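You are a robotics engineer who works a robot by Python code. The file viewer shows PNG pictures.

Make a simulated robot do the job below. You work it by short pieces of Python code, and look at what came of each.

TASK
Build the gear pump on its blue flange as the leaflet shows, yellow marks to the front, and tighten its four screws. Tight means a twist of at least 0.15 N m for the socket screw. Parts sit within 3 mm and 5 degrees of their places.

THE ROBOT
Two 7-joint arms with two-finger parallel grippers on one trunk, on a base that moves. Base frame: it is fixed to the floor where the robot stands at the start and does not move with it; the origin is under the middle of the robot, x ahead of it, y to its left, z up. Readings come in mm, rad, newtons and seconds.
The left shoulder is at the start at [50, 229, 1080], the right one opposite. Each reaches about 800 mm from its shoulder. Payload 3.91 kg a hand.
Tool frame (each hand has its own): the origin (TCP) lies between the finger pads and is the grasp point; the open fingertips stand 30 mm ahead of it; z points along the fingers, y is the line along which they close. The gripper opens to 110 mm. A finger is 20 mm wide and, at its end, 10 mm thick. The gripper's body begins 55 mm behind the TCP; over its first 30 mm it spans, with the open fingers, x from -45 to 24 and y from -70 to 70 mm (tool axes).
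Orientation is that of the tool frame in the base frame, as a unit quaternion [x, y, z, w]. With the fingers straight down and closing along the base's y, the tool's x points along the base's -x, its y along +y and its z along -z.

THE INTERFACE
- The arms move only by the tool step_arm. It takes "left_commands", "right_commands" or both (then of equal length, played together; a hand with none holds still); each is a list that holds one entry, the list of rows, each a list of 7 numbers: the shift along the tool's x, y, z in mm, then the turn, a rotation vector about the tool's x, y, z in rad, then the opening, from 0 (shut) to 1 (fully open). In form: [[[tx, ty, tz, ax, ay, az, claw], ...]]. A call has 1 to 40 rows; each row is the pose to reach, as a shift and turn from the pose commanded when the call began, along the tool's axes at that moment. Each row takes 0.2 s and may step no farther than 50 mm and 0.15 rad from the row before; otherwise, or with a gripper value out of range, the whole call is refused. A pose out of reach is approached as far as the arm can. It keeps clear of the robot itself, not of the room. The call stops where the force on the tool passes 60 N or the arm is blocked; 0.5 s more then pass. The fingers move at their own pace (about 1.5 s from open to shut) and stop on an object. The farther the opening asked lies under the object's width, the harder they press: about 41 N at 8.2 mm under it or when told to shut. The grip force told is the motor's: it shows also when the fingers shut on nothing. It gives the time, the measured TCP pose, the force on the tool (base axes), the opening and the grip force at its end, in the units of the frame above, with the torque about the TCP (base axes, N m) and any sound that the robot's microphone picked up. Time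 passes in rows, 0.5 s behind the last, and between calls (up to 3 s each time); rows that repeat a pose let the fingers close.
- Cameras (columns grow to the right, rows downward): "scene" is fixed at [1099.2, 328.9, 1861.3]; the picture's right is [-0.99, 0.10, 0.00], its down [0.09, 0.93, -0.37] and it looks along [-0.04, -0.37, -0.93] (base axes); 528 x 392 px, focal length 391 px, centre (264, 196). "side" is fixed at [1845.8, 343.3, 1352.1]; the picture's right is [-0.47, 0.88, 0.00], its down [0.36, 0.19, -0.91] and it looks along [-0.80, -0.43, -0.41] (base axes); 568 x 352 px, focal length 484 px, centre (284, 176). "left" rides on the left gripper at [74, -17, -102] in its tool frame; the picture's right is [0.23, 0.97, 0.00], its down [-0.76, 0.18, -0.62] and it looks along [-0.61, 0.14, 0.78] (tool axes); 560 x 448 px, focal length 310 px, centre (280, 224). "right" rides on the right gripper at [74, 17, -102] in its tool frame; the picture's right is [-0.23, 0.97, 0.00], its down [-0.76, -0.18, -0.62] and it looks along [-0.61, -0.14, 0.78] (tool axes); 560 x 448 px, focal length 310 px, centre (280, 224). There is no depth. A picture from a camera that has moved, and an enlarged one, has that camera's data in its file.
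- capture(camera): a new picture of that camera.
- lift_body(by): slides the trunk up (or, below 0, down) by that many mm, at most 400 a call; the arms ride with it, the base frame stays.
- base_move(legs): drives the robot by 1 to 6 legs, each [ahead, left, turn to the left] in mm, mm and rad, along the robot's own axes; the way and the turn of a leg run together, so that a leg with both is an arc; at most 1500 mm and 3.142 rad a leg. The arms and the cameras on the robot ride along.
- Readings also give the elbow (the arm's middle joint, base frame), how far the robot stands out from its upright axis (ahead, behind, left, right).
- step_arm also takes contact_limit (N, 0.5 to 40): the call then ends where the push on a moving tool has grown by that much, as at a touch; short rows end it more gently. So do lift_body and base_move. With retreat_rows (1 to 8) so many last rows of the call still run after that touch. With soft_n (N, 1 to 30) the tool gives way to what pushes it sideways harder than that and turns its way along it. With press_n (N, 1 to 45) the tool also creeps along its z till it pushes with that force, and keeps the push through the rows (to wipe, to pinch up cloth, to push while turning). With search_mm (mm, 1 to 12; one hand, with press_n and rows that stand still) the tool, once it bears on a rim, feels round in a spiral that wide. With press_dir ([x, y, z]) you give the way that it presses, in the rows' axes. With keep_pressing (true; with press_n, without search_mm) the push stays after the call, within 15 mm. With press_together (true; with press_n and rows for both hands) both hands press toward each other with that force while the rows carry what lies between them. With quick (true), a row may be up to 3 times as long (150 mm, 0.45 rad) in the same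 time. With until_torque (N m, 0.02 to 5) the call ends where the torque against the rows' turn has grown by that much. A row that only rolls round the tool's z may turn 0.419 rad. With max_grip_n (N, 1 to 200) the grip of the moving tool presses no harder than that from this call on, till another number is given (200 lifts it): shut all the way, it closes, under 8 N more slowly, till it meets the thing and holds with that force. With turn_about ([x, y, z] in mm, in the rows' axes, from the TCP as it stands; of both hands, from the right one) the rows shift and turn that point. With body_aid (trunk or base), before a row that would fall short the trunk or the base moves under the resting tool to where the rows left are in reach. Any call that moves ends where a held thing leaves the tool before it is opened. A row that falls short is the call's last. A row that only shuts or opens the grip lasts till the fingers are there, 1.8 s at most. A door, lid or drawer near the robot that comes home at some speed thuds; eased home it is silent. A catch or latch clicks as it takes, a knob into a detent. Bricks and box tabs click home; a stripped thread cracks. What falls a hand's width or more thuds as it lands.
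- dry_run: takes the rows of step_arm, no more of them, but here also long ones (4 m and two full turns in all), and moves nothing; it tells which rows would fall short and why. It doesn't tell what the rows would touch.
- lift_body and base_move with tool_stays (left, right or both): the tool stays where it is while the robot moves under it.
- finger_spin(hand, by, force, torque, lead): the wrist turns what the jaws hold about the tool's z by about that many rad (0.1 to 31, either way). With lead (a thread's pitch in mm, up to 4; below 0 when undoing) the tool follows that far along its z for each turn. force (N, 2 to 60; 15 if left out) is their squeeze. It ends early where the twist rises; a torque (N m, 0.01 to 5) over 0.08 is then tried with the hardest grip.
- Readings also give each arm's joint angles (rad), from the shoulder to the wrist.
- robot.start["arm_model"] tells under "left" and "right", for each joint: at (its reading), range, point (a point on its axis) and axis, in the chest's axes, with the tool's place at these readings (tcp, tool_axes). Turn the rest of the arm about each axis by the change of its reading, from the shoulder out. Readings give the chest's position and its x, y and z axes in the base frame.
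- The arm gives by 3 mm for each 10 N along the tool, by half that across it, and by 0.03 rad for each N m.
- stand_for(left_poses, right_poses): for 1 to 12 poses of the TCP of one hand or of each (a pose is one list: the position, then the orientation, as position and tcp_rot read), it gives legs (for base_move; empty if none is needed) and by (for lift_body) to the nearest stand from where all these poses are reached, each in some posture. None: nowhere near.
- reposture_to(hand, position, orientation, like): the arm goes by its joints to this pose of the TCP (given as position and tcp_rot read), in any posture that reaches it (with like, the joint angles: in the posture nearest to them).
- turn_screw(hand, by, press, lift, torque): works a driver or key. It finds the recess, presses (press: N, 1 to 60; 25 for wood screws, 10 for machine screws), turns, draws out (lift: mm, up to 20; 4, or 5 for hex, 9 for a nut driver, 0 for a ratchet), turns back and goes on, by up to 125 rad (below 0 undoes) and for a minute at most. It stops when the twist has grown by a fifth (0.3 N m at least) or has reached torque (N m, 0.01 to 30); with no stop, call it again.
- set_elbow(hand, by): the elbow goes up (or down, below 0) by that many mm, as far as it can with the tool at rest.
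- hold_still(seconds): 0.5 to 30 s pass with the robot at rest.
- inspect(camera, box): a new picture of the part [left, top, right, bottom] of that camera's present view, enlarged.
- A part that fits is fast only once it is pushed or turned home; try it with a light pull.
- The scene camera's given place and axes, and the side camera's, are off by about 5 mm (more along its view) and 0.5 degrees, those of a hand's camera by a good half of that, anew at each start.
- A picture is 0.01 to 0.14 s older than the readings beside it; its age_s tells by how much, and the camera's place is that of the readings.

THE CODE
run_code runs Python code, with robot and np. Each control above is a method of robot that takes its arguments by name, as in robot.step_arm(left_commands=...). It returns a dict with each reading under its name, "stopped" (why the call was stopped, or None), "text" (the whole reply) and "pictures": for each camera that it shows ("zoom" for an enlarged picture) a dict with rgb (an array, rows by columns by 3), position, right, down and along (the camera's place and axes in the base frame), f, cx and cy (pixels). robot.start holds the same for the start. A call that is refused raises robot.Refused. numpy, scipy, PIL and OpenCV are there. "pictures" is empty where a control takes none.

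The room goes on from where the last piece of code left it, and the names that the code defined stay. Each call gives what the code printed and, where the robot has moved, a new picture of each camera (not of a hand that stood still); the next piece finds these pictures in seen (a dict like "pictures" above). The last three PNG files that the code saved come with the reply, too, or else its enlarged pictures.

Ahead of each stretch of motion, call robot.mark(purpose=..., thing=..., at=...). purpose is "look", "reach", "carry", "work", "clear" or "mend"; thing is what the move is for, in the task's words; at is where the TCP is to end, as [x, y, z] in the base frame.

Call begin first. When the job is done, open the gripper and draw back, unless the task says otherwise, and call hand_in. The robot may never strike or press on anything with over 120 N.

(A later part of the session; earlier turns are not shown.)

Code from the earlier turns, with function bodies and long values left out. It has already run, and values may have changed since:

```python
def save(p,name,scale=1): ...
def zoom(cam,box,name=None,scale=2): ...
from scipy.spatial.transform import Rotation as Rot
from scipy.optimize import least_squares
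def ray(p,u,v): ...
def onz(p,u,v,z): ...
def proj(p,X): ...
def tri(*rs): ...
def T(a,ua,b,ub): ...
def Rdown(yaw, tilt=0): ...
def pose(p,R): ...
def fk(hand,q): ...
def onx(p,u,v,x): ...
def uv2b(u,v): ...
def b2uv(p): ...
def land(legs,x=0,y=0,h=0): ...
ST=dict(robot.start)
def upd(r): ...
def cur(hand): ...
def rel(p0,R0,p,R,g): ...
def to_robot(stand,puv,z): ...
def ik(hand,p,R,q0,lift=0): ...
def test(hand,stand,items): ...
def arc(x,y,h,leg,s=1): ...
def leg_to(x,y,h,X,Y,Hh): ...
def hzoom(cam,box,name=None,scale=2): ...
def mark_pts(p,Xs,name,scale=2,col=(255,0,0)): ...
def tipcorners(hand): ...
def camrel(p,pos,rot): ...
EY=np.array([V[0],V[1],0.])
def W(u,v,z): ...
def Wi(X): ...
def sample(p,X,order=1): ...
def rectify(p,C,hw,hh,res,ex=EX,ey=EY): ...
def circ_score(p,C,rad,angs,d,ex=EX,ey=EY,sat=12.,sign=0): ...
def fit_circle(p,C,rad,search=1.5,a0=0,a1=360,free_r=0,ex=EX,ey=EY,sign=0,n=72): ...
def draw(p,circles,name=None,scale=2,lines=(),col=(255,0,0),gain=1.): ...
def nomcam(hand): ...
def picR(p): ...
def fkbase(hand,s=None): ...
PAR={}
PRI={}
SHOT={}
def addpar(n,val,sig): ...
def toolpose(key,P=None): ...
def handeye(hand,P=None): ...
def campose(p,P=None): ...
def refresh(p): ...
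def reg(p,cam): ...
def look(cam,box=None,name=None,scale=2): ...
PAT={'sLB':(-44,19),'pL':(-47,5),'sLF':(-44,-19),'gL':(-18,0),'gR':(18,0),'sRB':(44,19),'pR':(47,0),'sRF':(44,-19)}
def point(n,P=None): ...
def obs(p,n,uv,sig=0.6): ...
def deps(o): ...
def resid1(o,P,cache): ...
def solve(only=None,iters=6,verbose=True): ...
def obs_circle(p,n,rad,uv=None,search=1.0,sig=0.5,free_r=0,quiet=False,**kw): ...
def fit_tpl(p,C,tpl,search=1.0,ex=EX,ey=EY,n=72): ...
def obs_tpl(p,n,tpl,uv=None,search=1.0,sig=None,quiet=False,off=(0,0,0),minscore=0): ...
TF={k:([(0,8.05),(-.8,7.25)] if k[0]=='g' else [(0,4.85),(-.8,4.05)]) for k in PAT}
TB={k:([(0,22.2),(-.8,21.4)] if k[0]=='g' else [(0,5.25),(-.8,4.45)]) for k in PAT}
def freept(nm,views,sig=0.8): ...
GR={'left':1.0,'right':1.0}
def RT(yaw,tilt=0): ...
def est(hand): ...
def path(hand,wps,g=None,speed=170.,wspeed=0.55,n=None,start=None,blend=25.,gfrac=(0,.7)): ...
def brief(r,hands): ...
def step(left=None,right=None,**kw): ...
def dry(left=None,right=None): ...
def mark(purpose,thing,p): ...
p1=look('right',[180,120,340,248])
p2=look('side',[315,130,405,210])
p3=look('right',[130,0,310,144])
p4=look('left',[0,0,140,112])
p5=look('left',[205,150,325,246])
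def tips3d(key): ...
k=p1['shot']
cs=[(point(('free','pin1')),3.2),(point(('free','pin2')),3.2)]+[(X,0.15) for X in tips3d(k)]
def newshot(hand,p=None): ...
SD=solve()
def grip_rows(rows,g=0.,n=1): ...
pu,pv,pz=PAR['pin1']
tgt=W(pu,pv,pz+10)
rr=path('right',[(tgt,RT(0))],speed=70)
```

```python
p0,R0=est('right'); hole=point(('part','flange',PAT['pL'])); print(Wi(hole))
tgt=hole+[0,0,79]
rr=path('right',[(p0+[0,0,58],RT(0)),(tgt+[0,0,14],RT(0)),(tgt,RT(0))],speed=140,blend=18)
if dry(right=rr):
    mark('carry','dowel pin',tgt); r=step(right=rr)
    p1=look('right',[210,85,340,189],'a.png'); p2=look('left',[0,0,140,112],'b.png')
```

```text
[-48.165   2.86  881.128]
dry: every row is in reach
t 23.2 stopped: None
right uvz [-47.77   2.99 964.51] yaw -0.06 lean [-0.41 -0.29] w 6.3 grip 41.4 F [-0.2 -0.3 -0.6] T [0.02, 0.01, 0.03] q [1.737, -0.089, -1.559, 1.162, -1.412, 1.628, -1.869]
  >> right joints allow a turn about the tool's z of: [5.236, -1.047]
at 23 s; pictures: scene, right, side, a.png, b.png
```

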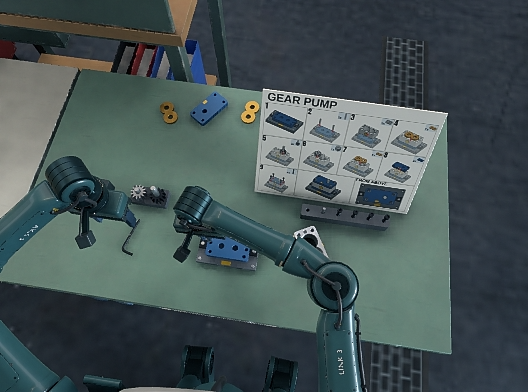

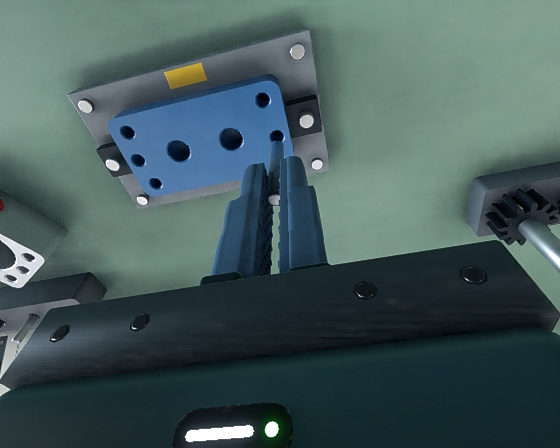

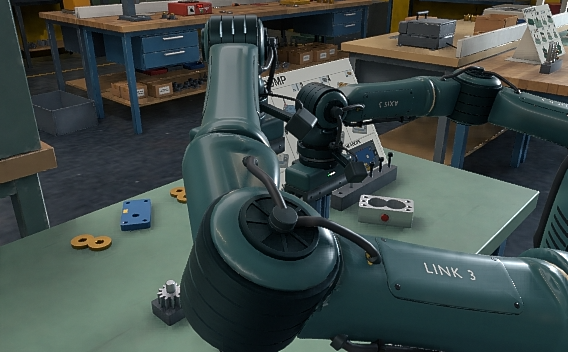

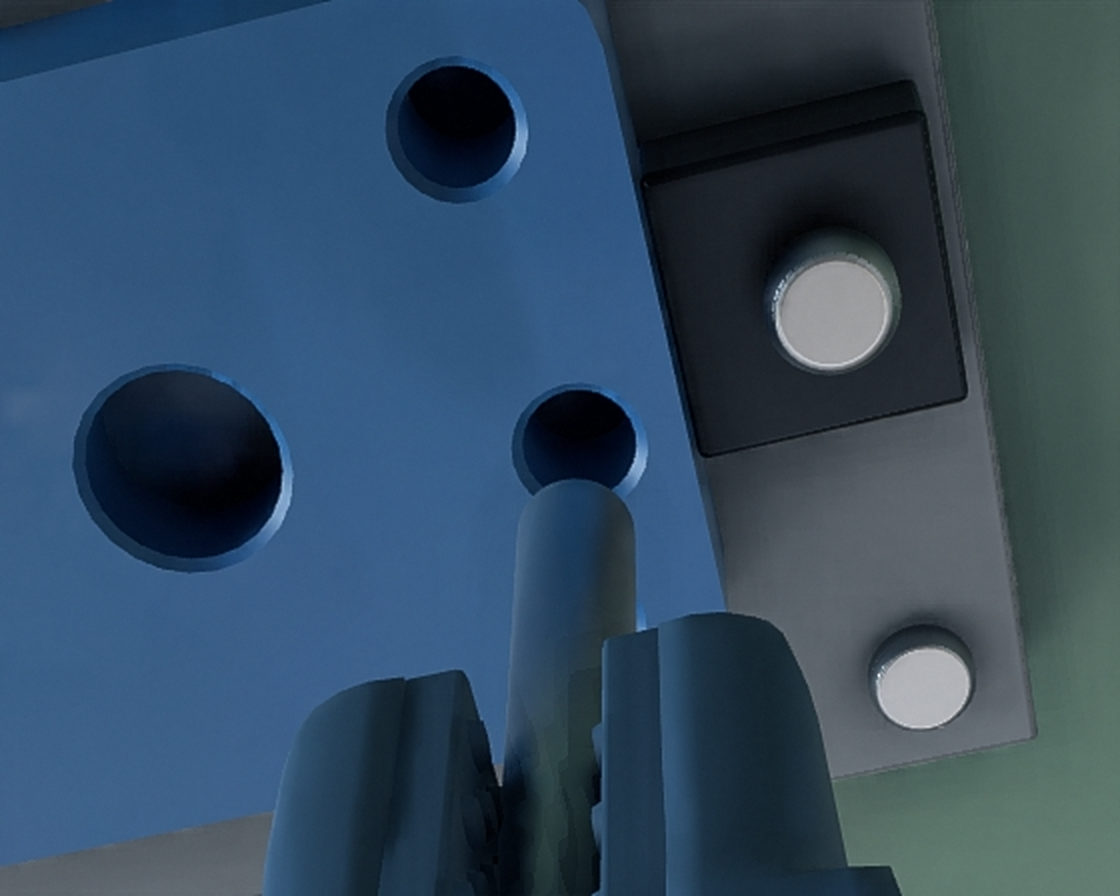

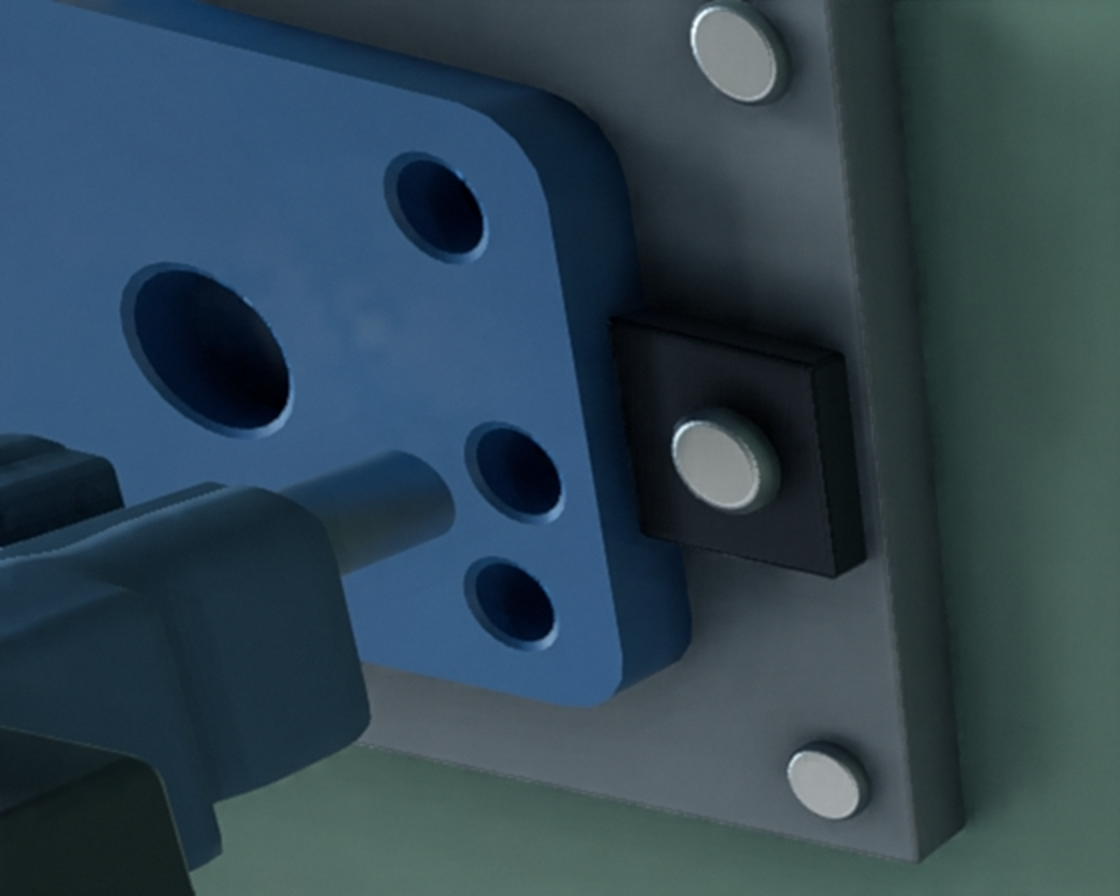

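```python
p3=look('right',[100,70,260,198])
for nm in('sLF','pL','gL'): obs_tpl(p1,('part','flange',PAT[nm]),TF[nm],search=2)
for nm in('sRF','pR','sRB','gR'): obs_tpl(p3,('part','flange',PAT[nm]),TF[nm],search=2)
for nm in('sLB','pL','sLF','gL'): obs_tpl(p2,('part','flange',PAT[nm]),TF[nm],search=2)
SD=solve(); print(PAR['flange'],PAR['cam_right'],PAR['cam_left'],PAR[p1['shot']],PAR[p2['shot']], ST['chest position'])
def fit_rim(views,X0,rad):
    # views: list of (pic, [pixels at 2x]) lying on a level circle
    def f(x):
        out=[]
        for p,us in views:
            for u in us: out.append(np.linalg.norm((onz(p,u[0]/2,u[1]/2,x[2])-x)[:2])-rad)
        return np.array(out)
    s=least_squares(f,X0); return s.x,s.fun
tp,tR=est('right')
X,e=fit_rim([(p1,[(518,522),(530,497),(552,483),(577,479),(604,486),(625,503),(634,525)]),(p2,[(395,451),(415,455),(435,470),(449,490),(455,510),(448,527)])],tp+[0,0,-67],3.7)
hole=point(('part','flange',PAT['pL']))
print(Wi(X),e,'hole',Wi(hole),'tcp',Wi(tp),'in tool',tR.inv().apply(X-tp))
draw(p1,[(X,3.7),(hole,4.85)],'a.png');draw(p2,[(X,3.7),(hole,4.85)],'b.png')
```

```text
right ('flange', (-44, -19)) [0.176 0.639] 1.87
right ('flange', (-47, 5)) [0.109 0.507] 1.22
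right ('flange', (-18, 0)) [0.21  0.642] 1.81
right ('flange', (44, -19)) [0.262 0.629] 1.87
right ('flange', (47, 0)) [0.401 0.643] 1.58
right ('flange', (44, 19)) [0.301 0.703] 1.9
right ('flange', (18, 0)) [0.246 0.656] 1.76
left ('flange', (-44, 19)) [-0.141  0.237] 1.71
left ('flange', (-47, 5)) [-0.105  0.244] 1.67
left ('flange', (-44, -19)) [-0.114  0.228] 1.69
left ('flange', (-18, 0)) [-0.113  0.212] 1.76
n 116 rms 0.52 worst [('right', ('flange', (-47, 5)), np.float64(1.9)), ('right', (('right', 15.5), -1, 1), np.float64(1.8)), ('right', (('right', 15.5), -1, -1), np.float64(1.3)), ('scene', ('body', (47, 0)), np.float64(1.2))]
[ -1.19   -1.879 881.236   0.001] [ 2.07   2.293 -3.474  0.002  0.002 -0.006] [-1.802  1.903  1.402 -0.003 -0.001 -0.002] [ 0.186  0.308 -0.078 -0.    -0.    -0.   ] [-0.083  0.106 -0.039  0.     0.    -0.   ] [1225.1, 535.5, 1081.7]
[-48.432   1.182 899.645] [ 0.255  0.161 -0.018 -0.094 -0.052  0.13   0.257  0.02   0.038 -0.06  -0.069  0.079  0.064] hole [-48.197   3.059 881.236] tcp [-47.916   2.752 964.405] in tool [ 1.233  0.064 64.77 ]
at 23 s; pictures: a.png, b.png
```

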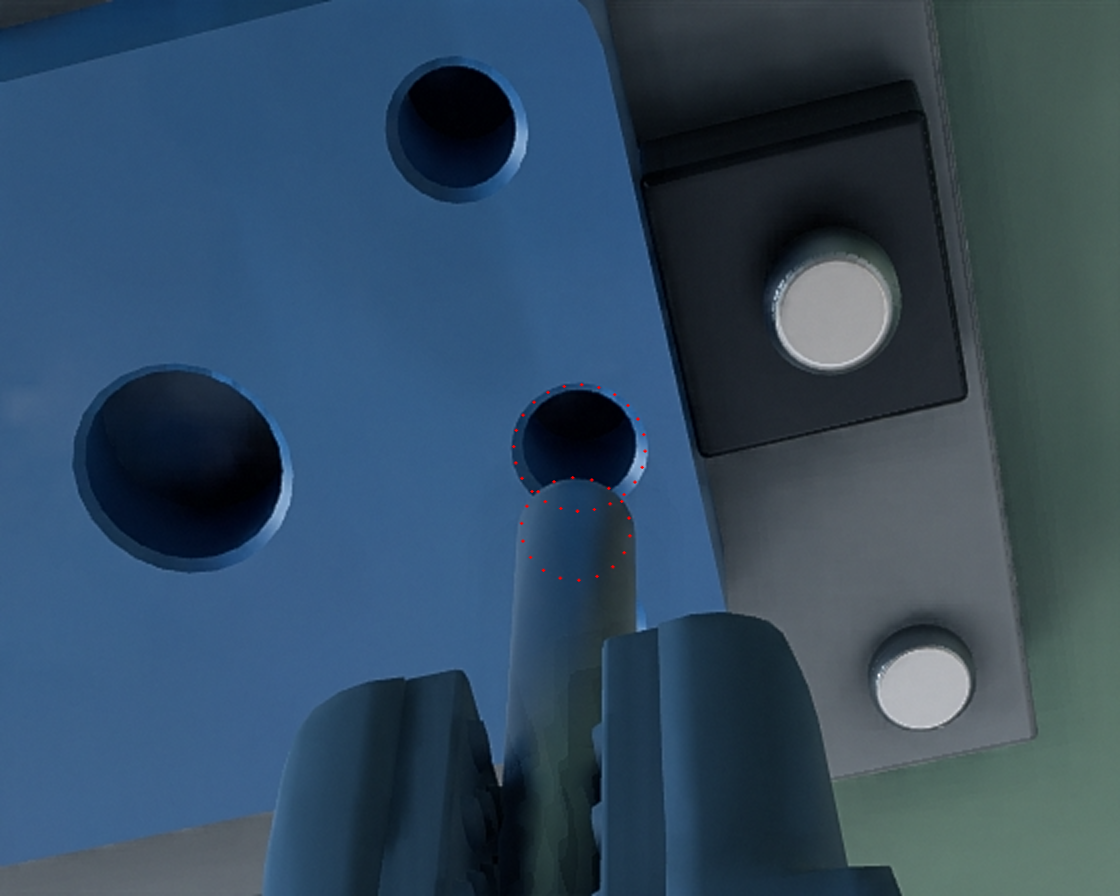

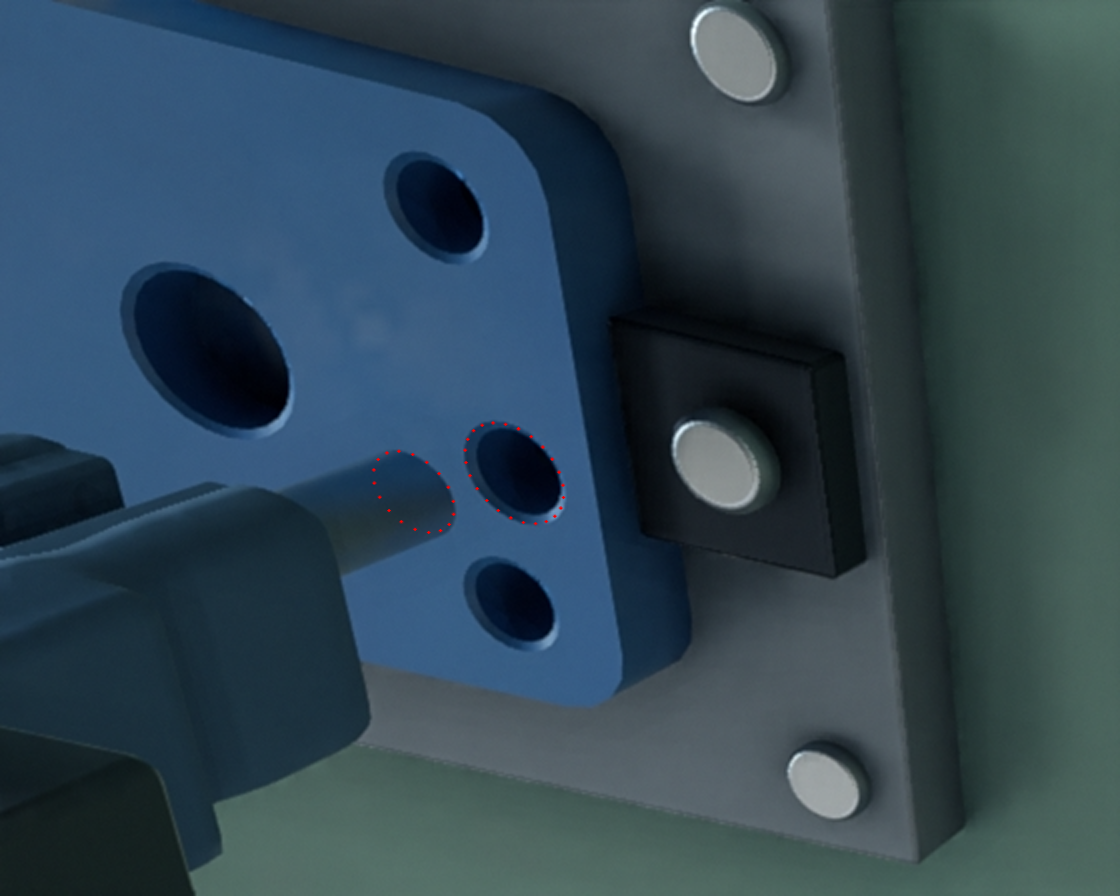

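```python
tipT=np.array([1.05,0.05,65.8]); Rg=RT(0)
at=lambda dz: hole+[0,0,dz]-Rg.apply(tipT)
def down_rows(hand,pA,RA,pB,stepmm=2.5,speed=40):
    p0,R0=est(hand)
    rows=path(hand,[(pA,RA)],speed=speed)
    n=int(np.ceil(np.linalg.norm(pB-pA)/stepmm))
    return rows+[rel(p0,R0,pA+(pB-pA)*(i+1)/n,RA,GR[hand]) for i in range(n)]
rr=down_rows('right',at(4),Rg,at(-19))
mark('carry','dowel pin',at(-14)); r=step(right=rr,contact_limit=8)
tp,tR=est('right'); print('tip',Wi(tp+tR.apply(tipT))-Wi(hole))
p1=look('right',[210,85,340,189],'a.png'); p2=look('left',[0,0,140,112],'b.png')
```

```text
t 26.4 stopped: stopped in row 13 (right hand): the force on the tool changed by as much as was asked; the commanded pose now lies on the row's line, as far along as the tool got
right uvz [-48.07   3.89 934.53] yaw -0.05 lean [0.02 0.23] w 6.3 grip 41.4 F [-0.3  0.   1.1] T [-0.01, -0.02, -0.01] q [1.691, -0.086, -1.595, 1.182, -1.45, 1.583, -1.859]
  >> right joints allow a turn about the tool's z of: [4.887, -1.047]
  >> stopped in row 13 (right hand): the force on the tool changed by as much as was asked; the commanded pose now lies on the row's line, as far along as the tool got
tip [  0.098   0.044 -12.512]
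at 26 s; pictures: scene, right, side, a.png, b.png
```

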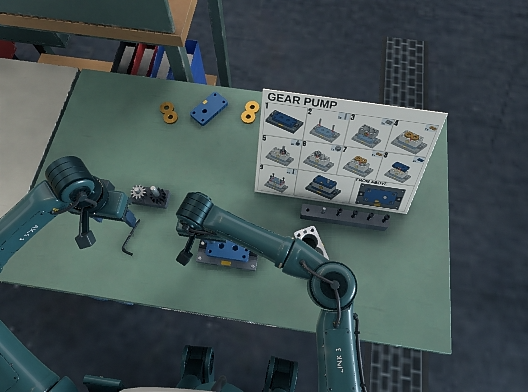

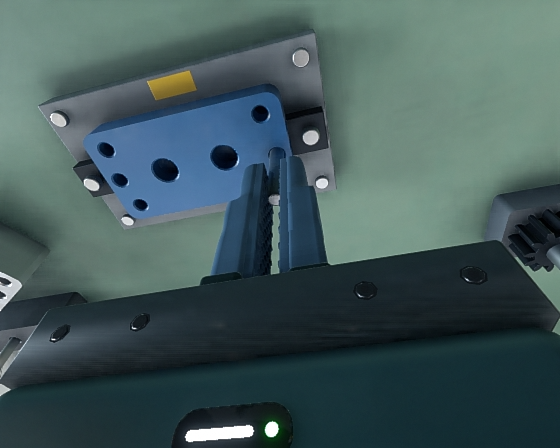

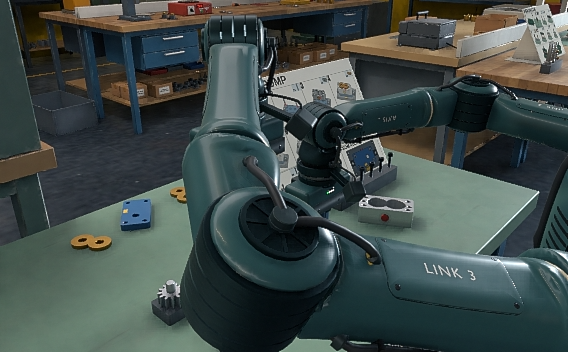

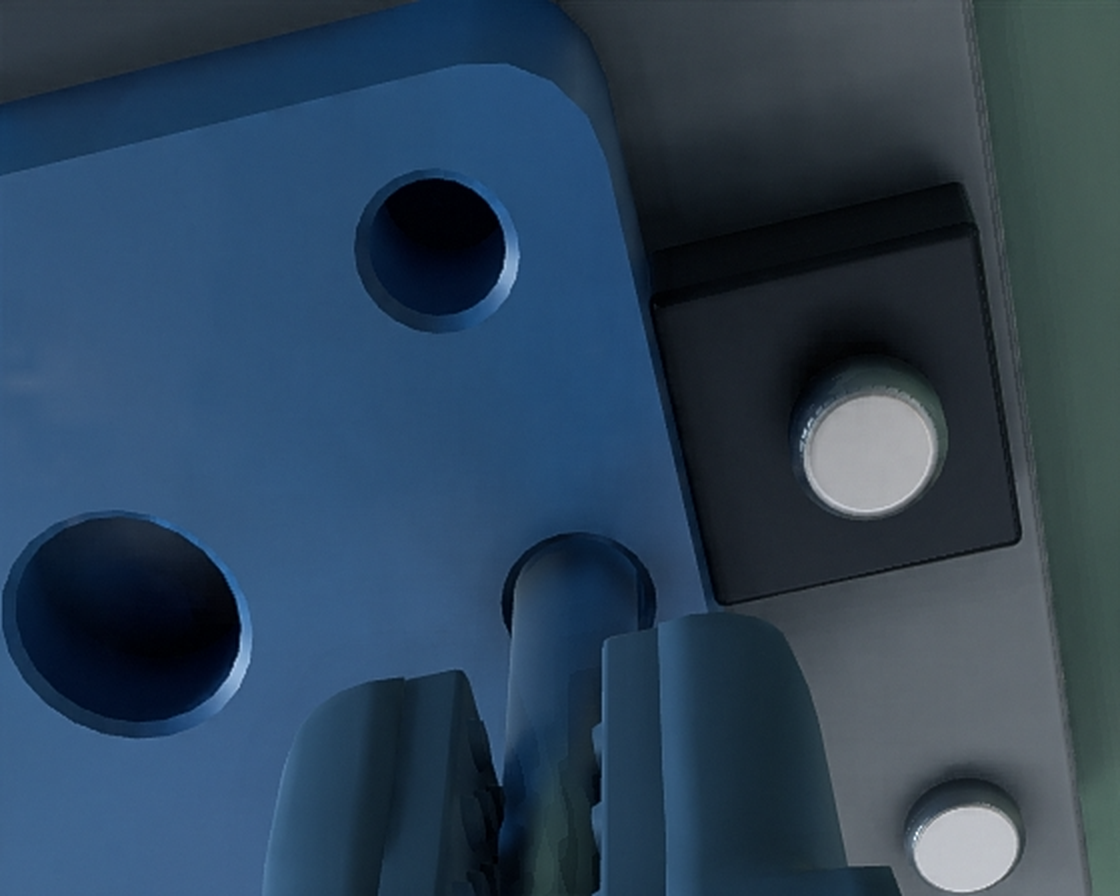

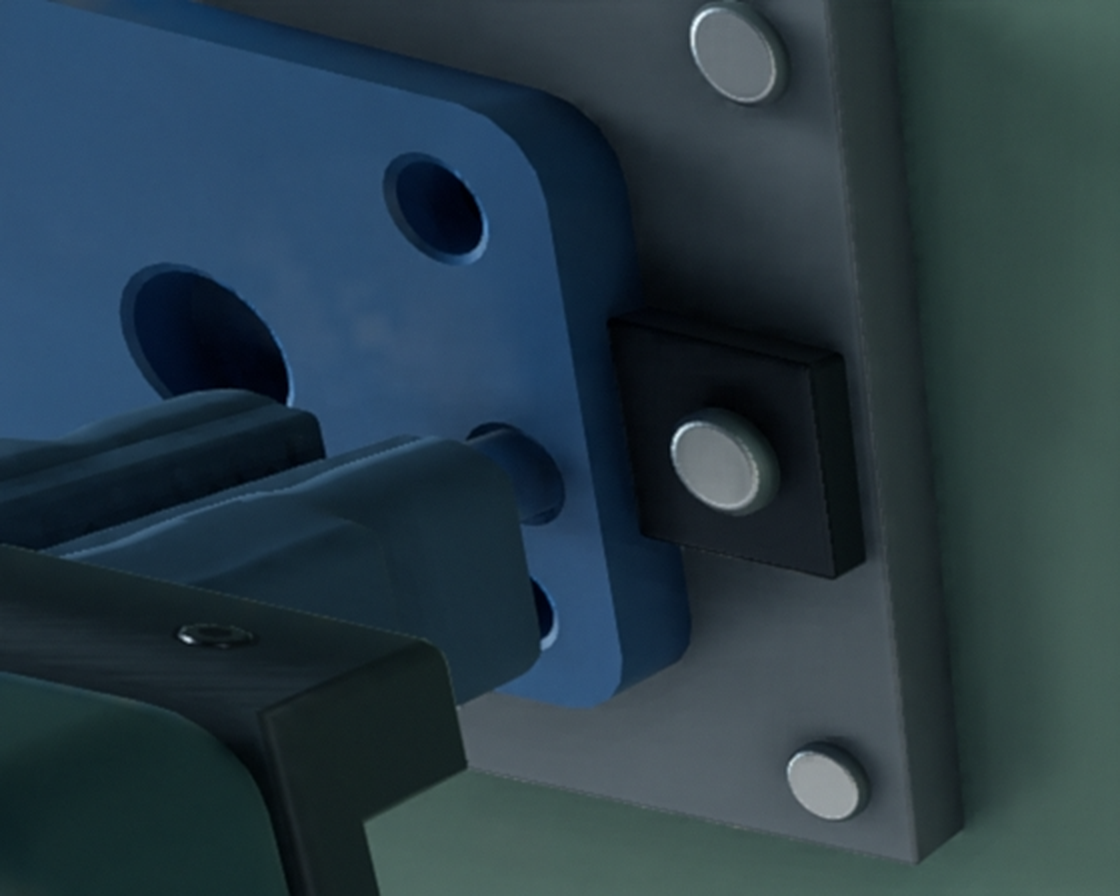

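```python
def still(hand,n): return [[0,0,0,0,0,0,GR[hand]]]*n
mark('work','dowel pin',est('right')[0]); r=step(right=still('right',5),press_n=20)
tp,tR=est('right'); print('tip',Wi(tp+tR.apply(tipT))-Wi(hole))
p1=look('right',[210,115,340,219],'a.png')
```

```text
t 27.5 stopped: None
right uvz [-48.36   3.09 933.72] yaw -0.09 lean [-0.04  0.58] w 6.3 grip 40.9 F [ 1.  -0.  19.8] T [0.05, 0.07, 0.02] q [1.689, -0.087, -1.597, 1.182, -1.456, 1.578, -1.857]
  >> left_mean force: [0.02, 0.01, 0.15]
  >> right_mean force: [-0.88, 0.26, 15.77]
  >> right joints allow a turn about the tool's z of: [4.887, -1.047]
tip [ -0.267  -0.35  -13.321]
at 28 s; pictures: scene, side, a.png
```

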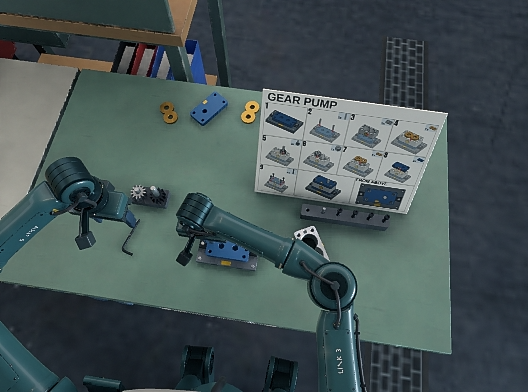

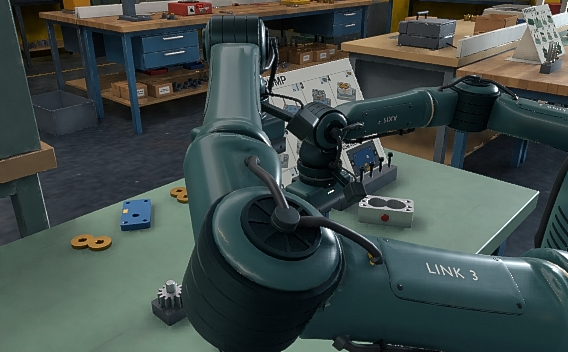

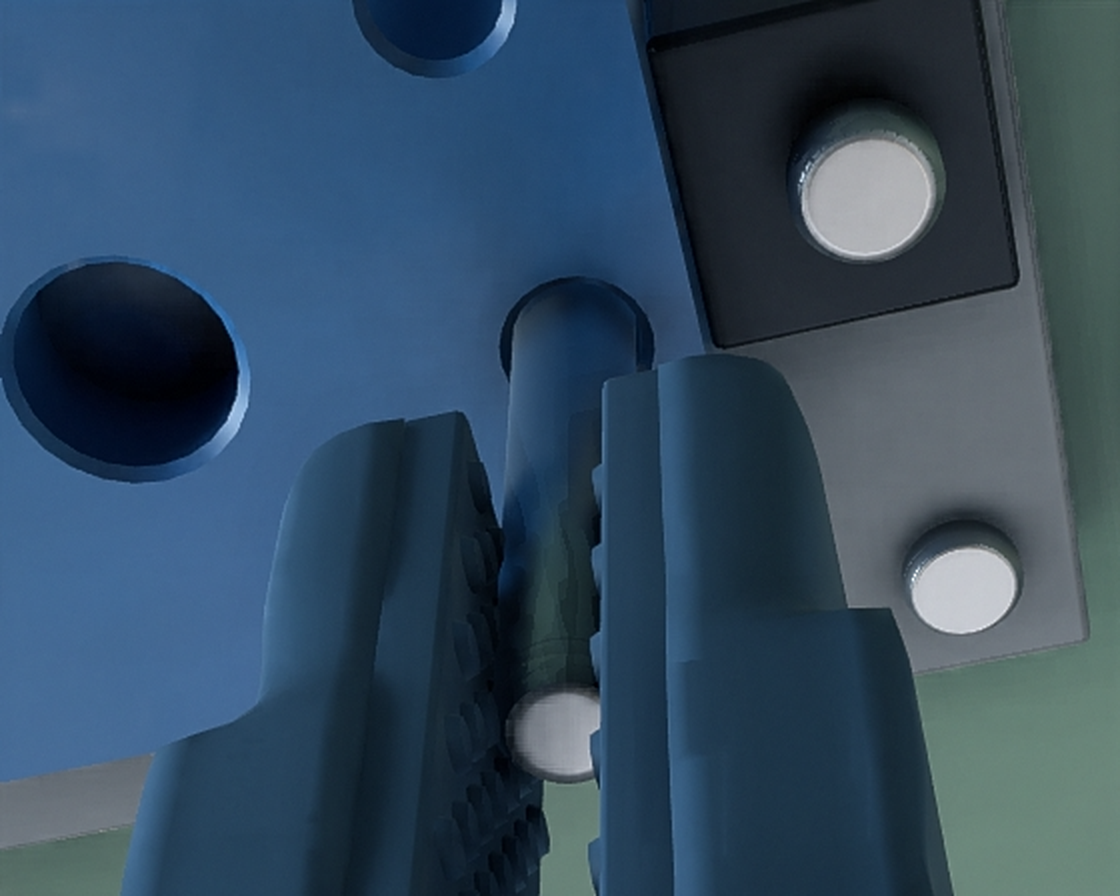

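```python
def release_rows(hand,g,wps,**kw):
    GR0=GR[hand]; GR[hand]=g
    rows=[[0,0,0,0,0,0,float(g)]]+path(hand,wps,**kw); GR[hand]=GR0; return rows
p0,R0=est('right'); pu,pv,pz=PAR['pin2']; tgt=W(pu,pv,pz+43)
rr=release_rows('right',26/110,[(p0+[0,0,50],RT(0)),(tgt+[0,0,14],RT(0)),(tgt,RT(0))],speed=160,blend=18)
if dry(right=rr):
    mark('reach','second dowel pin',tgt); r=step(right=rr)
    p1=look('right',[120,110,340,250]); p2=look('left',[0,0,140,112],'b.png')
    draw(p1,[(point(('free','pin2')),2.9),(point(('free','scr1')),6.3),(point(('free','scr2')),6.3)],'a.png')
```

```text
dry: every row is in reach
t 32.0 stopped: None
right uvz [228.23 127.49 945.37] yaw -0.06 lean [-0.02 -0.46] w 26.3 grip 0.1 F [-0.3  0.2  0.4] T [0.0, 0.01, 0.0] q [1.677, 0.45, -1.581, 1.1, -1.496, 1.653, -2.475]
  >> right joints allow a turn about the tool's z of: [5.411, -0.524]
at 32 s; pictures: scene, right, side, b.png, a.png
```

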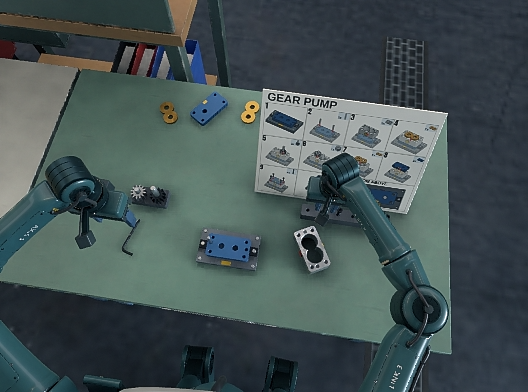

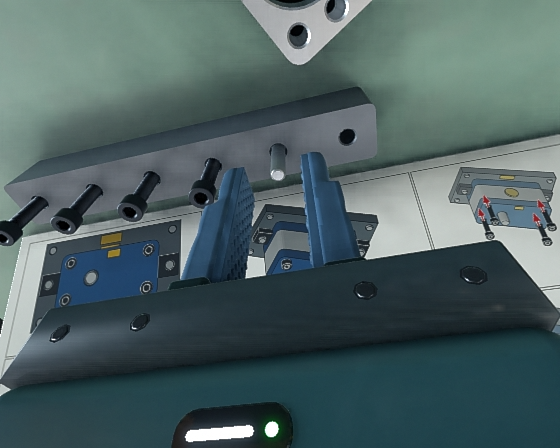

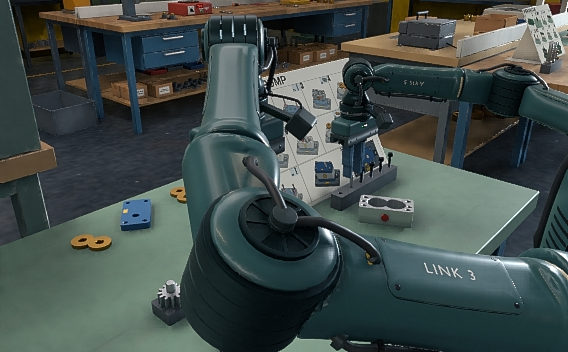

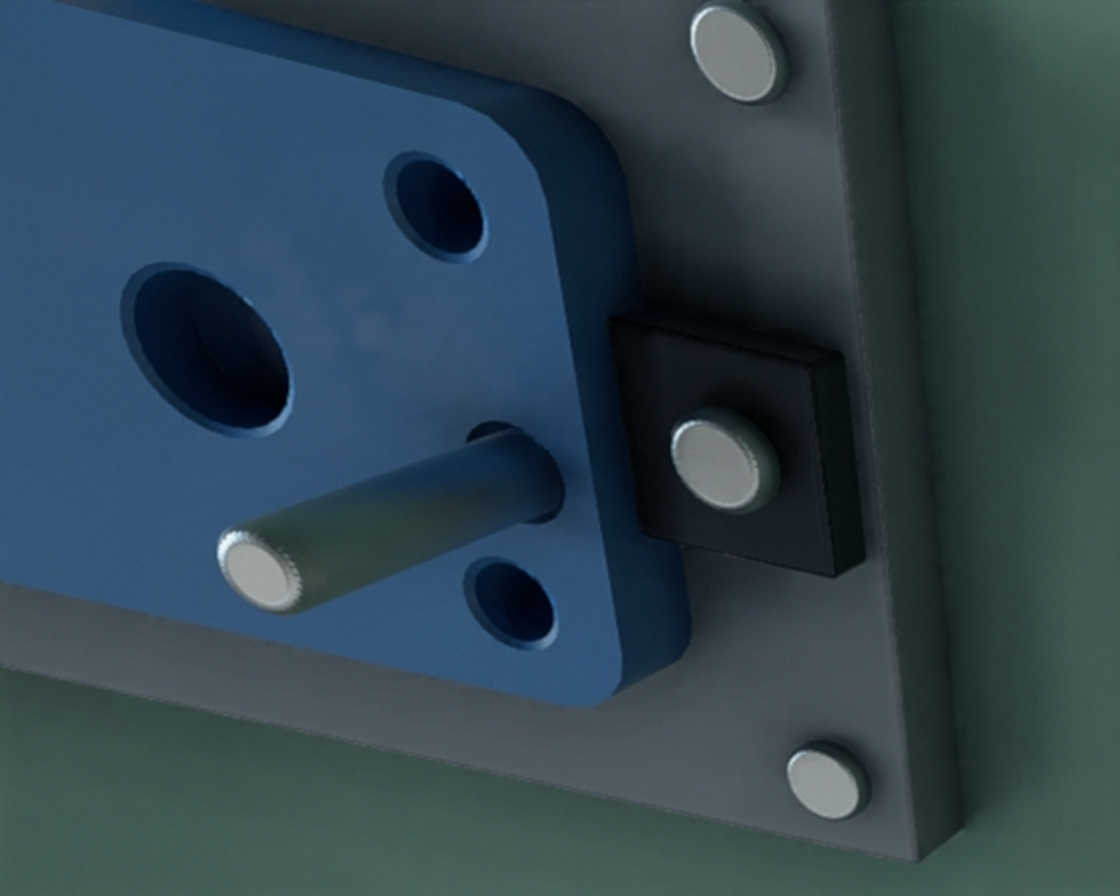

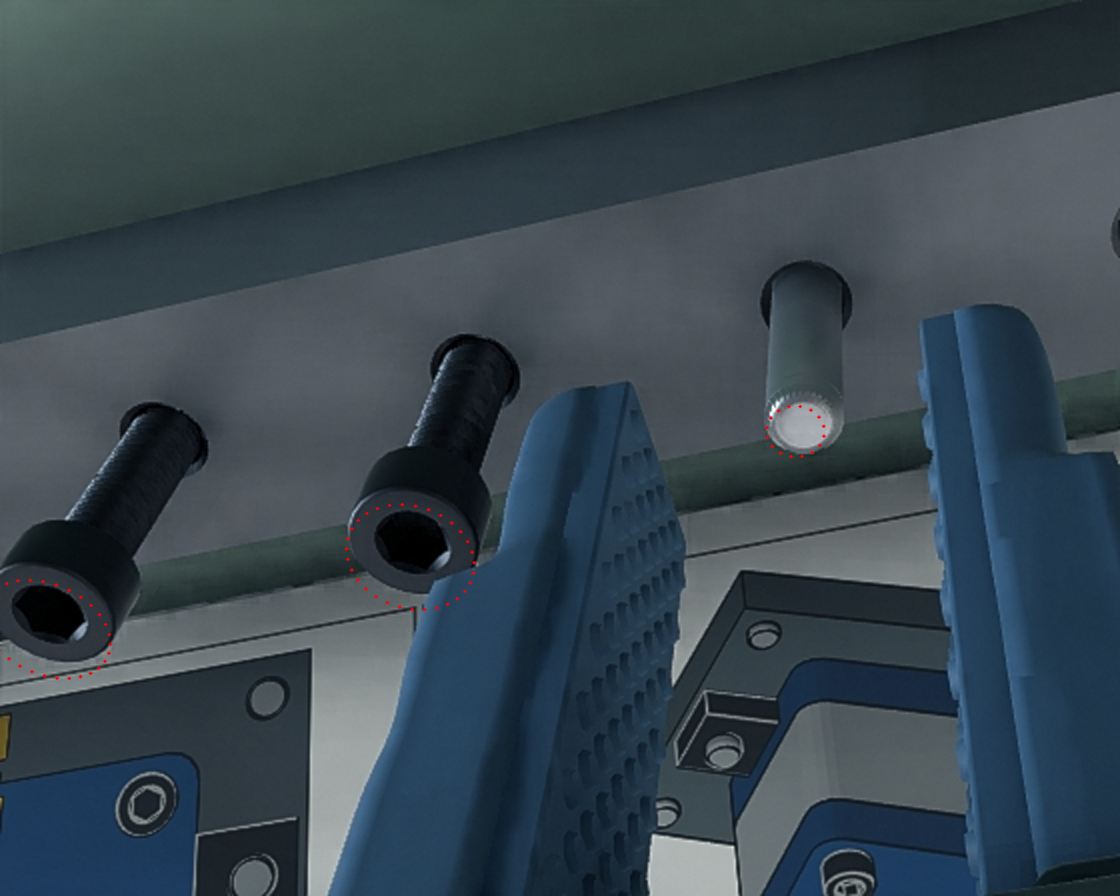

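```python
obs(p1,('free','pin2'),np.array((804,425))/2,.6)
obs_tpl(p1,('free','scr1'),[(0,6.3)],np.array((412,540))/2,search=.6);obs_tpl(p1,('free','scr2'),[(0,6.3)],np.array((47,612))/2,search=.6)
p3=look('right',[230,0,380,120])
for nm in('sRF',): obs_tpl(p3,('part','body',PAT[nm]),TB[nm],search=2)
SD=solve()
for n in('pin2','scr1','scr2','body',p1['shot']): print(n,PAR[n])
pu,pv,pz=PAR['pin2']; tgt=W(pu,pv,pz+10)
rr=path('right',[(tgt,RT(0))],speed=70)
mark('reach','second dowel pin',tgt); r=step(right=grip_rows(rr+[rr[-1]]))
p1=look('right',[210,115,340,219],'a.png')
```

```text
right ('scr1',) [0.114 0.146] 1.24
right ('scr2',) [-0.334  0.258] 1.26
right ('body', (44, -19)) [-0.796 -0.417] 1.97
n 120 rms 0.63 worst [('scene', ('scr1',), np.float64(3.0)), ('scene', ('scr2',), np.float64(2.5)), ('right', ('flange', (-47, 5)), np.float64(2.1)), ('right', (('right', 15.5), -1, 1), np.float64(1.7))]
pin2 [228.585 128.496 911.435]
scr1 [268.593 128.304 919.849]
scr2 [307.941 128.186 920.389]
body [211.162  25.887 886.621   2.081]
('right', 32.0) [-0.627 -0.111  0.473  0.     0.     0.001]
t 33.8 stopped: None
right uvz [229.3  130.53 920.49] yaw -0.03 lean [0.04 0.02] w 6.3 grip 41.4 F [ 0.3 -0.7  0.6] T [-0.02, -0.01, 0.02] q [1.637, 0.456, -1.593, 1.11, -1.52, 1.604, -2.473]
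  >> left_mean force: [0.14, -0.44, -0.2]
  >> right_mean force: [0.3, 0.11, 0.19]
  >> right joints allow a turn about the tool's z of: [5.411, -0.524]
at 34 s; pictures: scene, right, side, a.png
```

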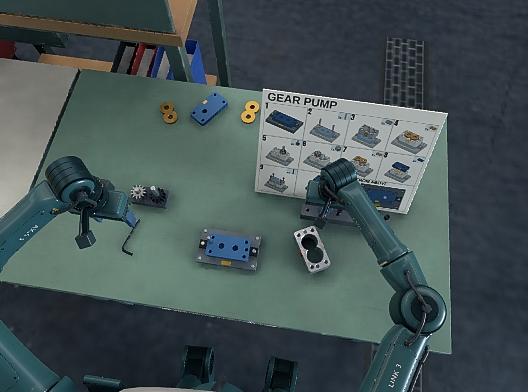

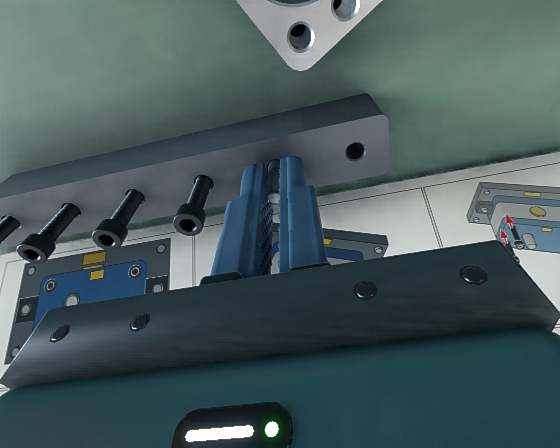

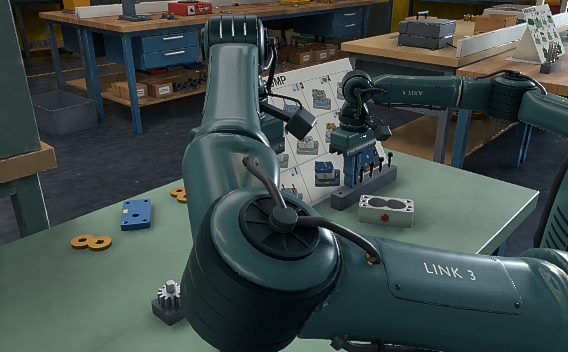

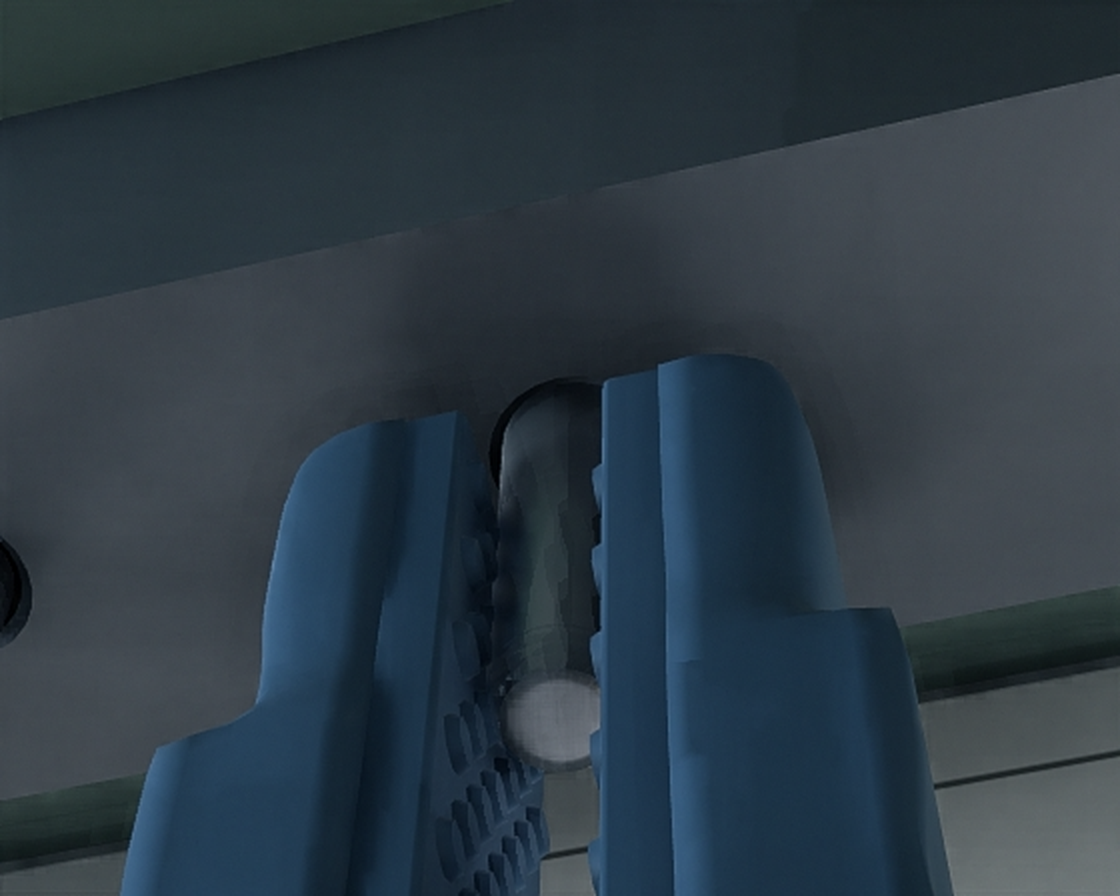

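```python
obs_tpl(p1,('free','scr1'),[(0,6.3)],search=.1,quiet=True,minscore=9)
p4=look('right',[80,160,220,272])
for n in('scr1','scr2'): obs_tpl(p4,('free',n),[(0,6.3)],search=2.5)
solve(only=[p4['shot']])
tp,tR=est('right'); topT=tR.inv().apply(point(('free','pin2'))-tp); print(Wi(tp),topT)
hole=point(('part','flange',PAT['pR']))
tgt=hole+[0,0,72]+EY*1.8
rr=path('right',[(tp+[0,0,54],RT(0)),(tgt+[0,0,16],RT(0)),(tgt,RT(0))],speed=140,blend=16)
if dry(right=rr):
    mark('carry','second dowel pin',tgt); r=step(right=rr)
    p1=look('right',[210,85,340,189],'a.png'); p2=look('right',[260,50,460,210],'b.png')
```

```text
right ('scr1',) [-0.234  0.258] 1.64
right ('scr2',) [-0.145  0.318] 1.33
n 2 rms 0.33 worst [('right', ('scr1',), np.float64(0.3)), ('right', ('scr2',), np.float64(0.3))]
[229.603 130.422 920.46 ] [1.93  1.021 9.024]
dry: every row is in reach
t 36.9 stopped: None
right uvz [ 45.46   1.03 953.35] yaw -0.03 lean [0.01 0.01] w 6.3 grip 41.4 F [-0.4 -0.3 -0.4] T [-0.02, 0.02, 0.02] q [1.709, 0.216, -1.56, 1.489, -1.438, 1.621, -1.85]
  >> right joints allow a turn about the tool's z of: [5.411, -1.047]
at 37 s; pictures: scene, right, side, a.png, b.png
```

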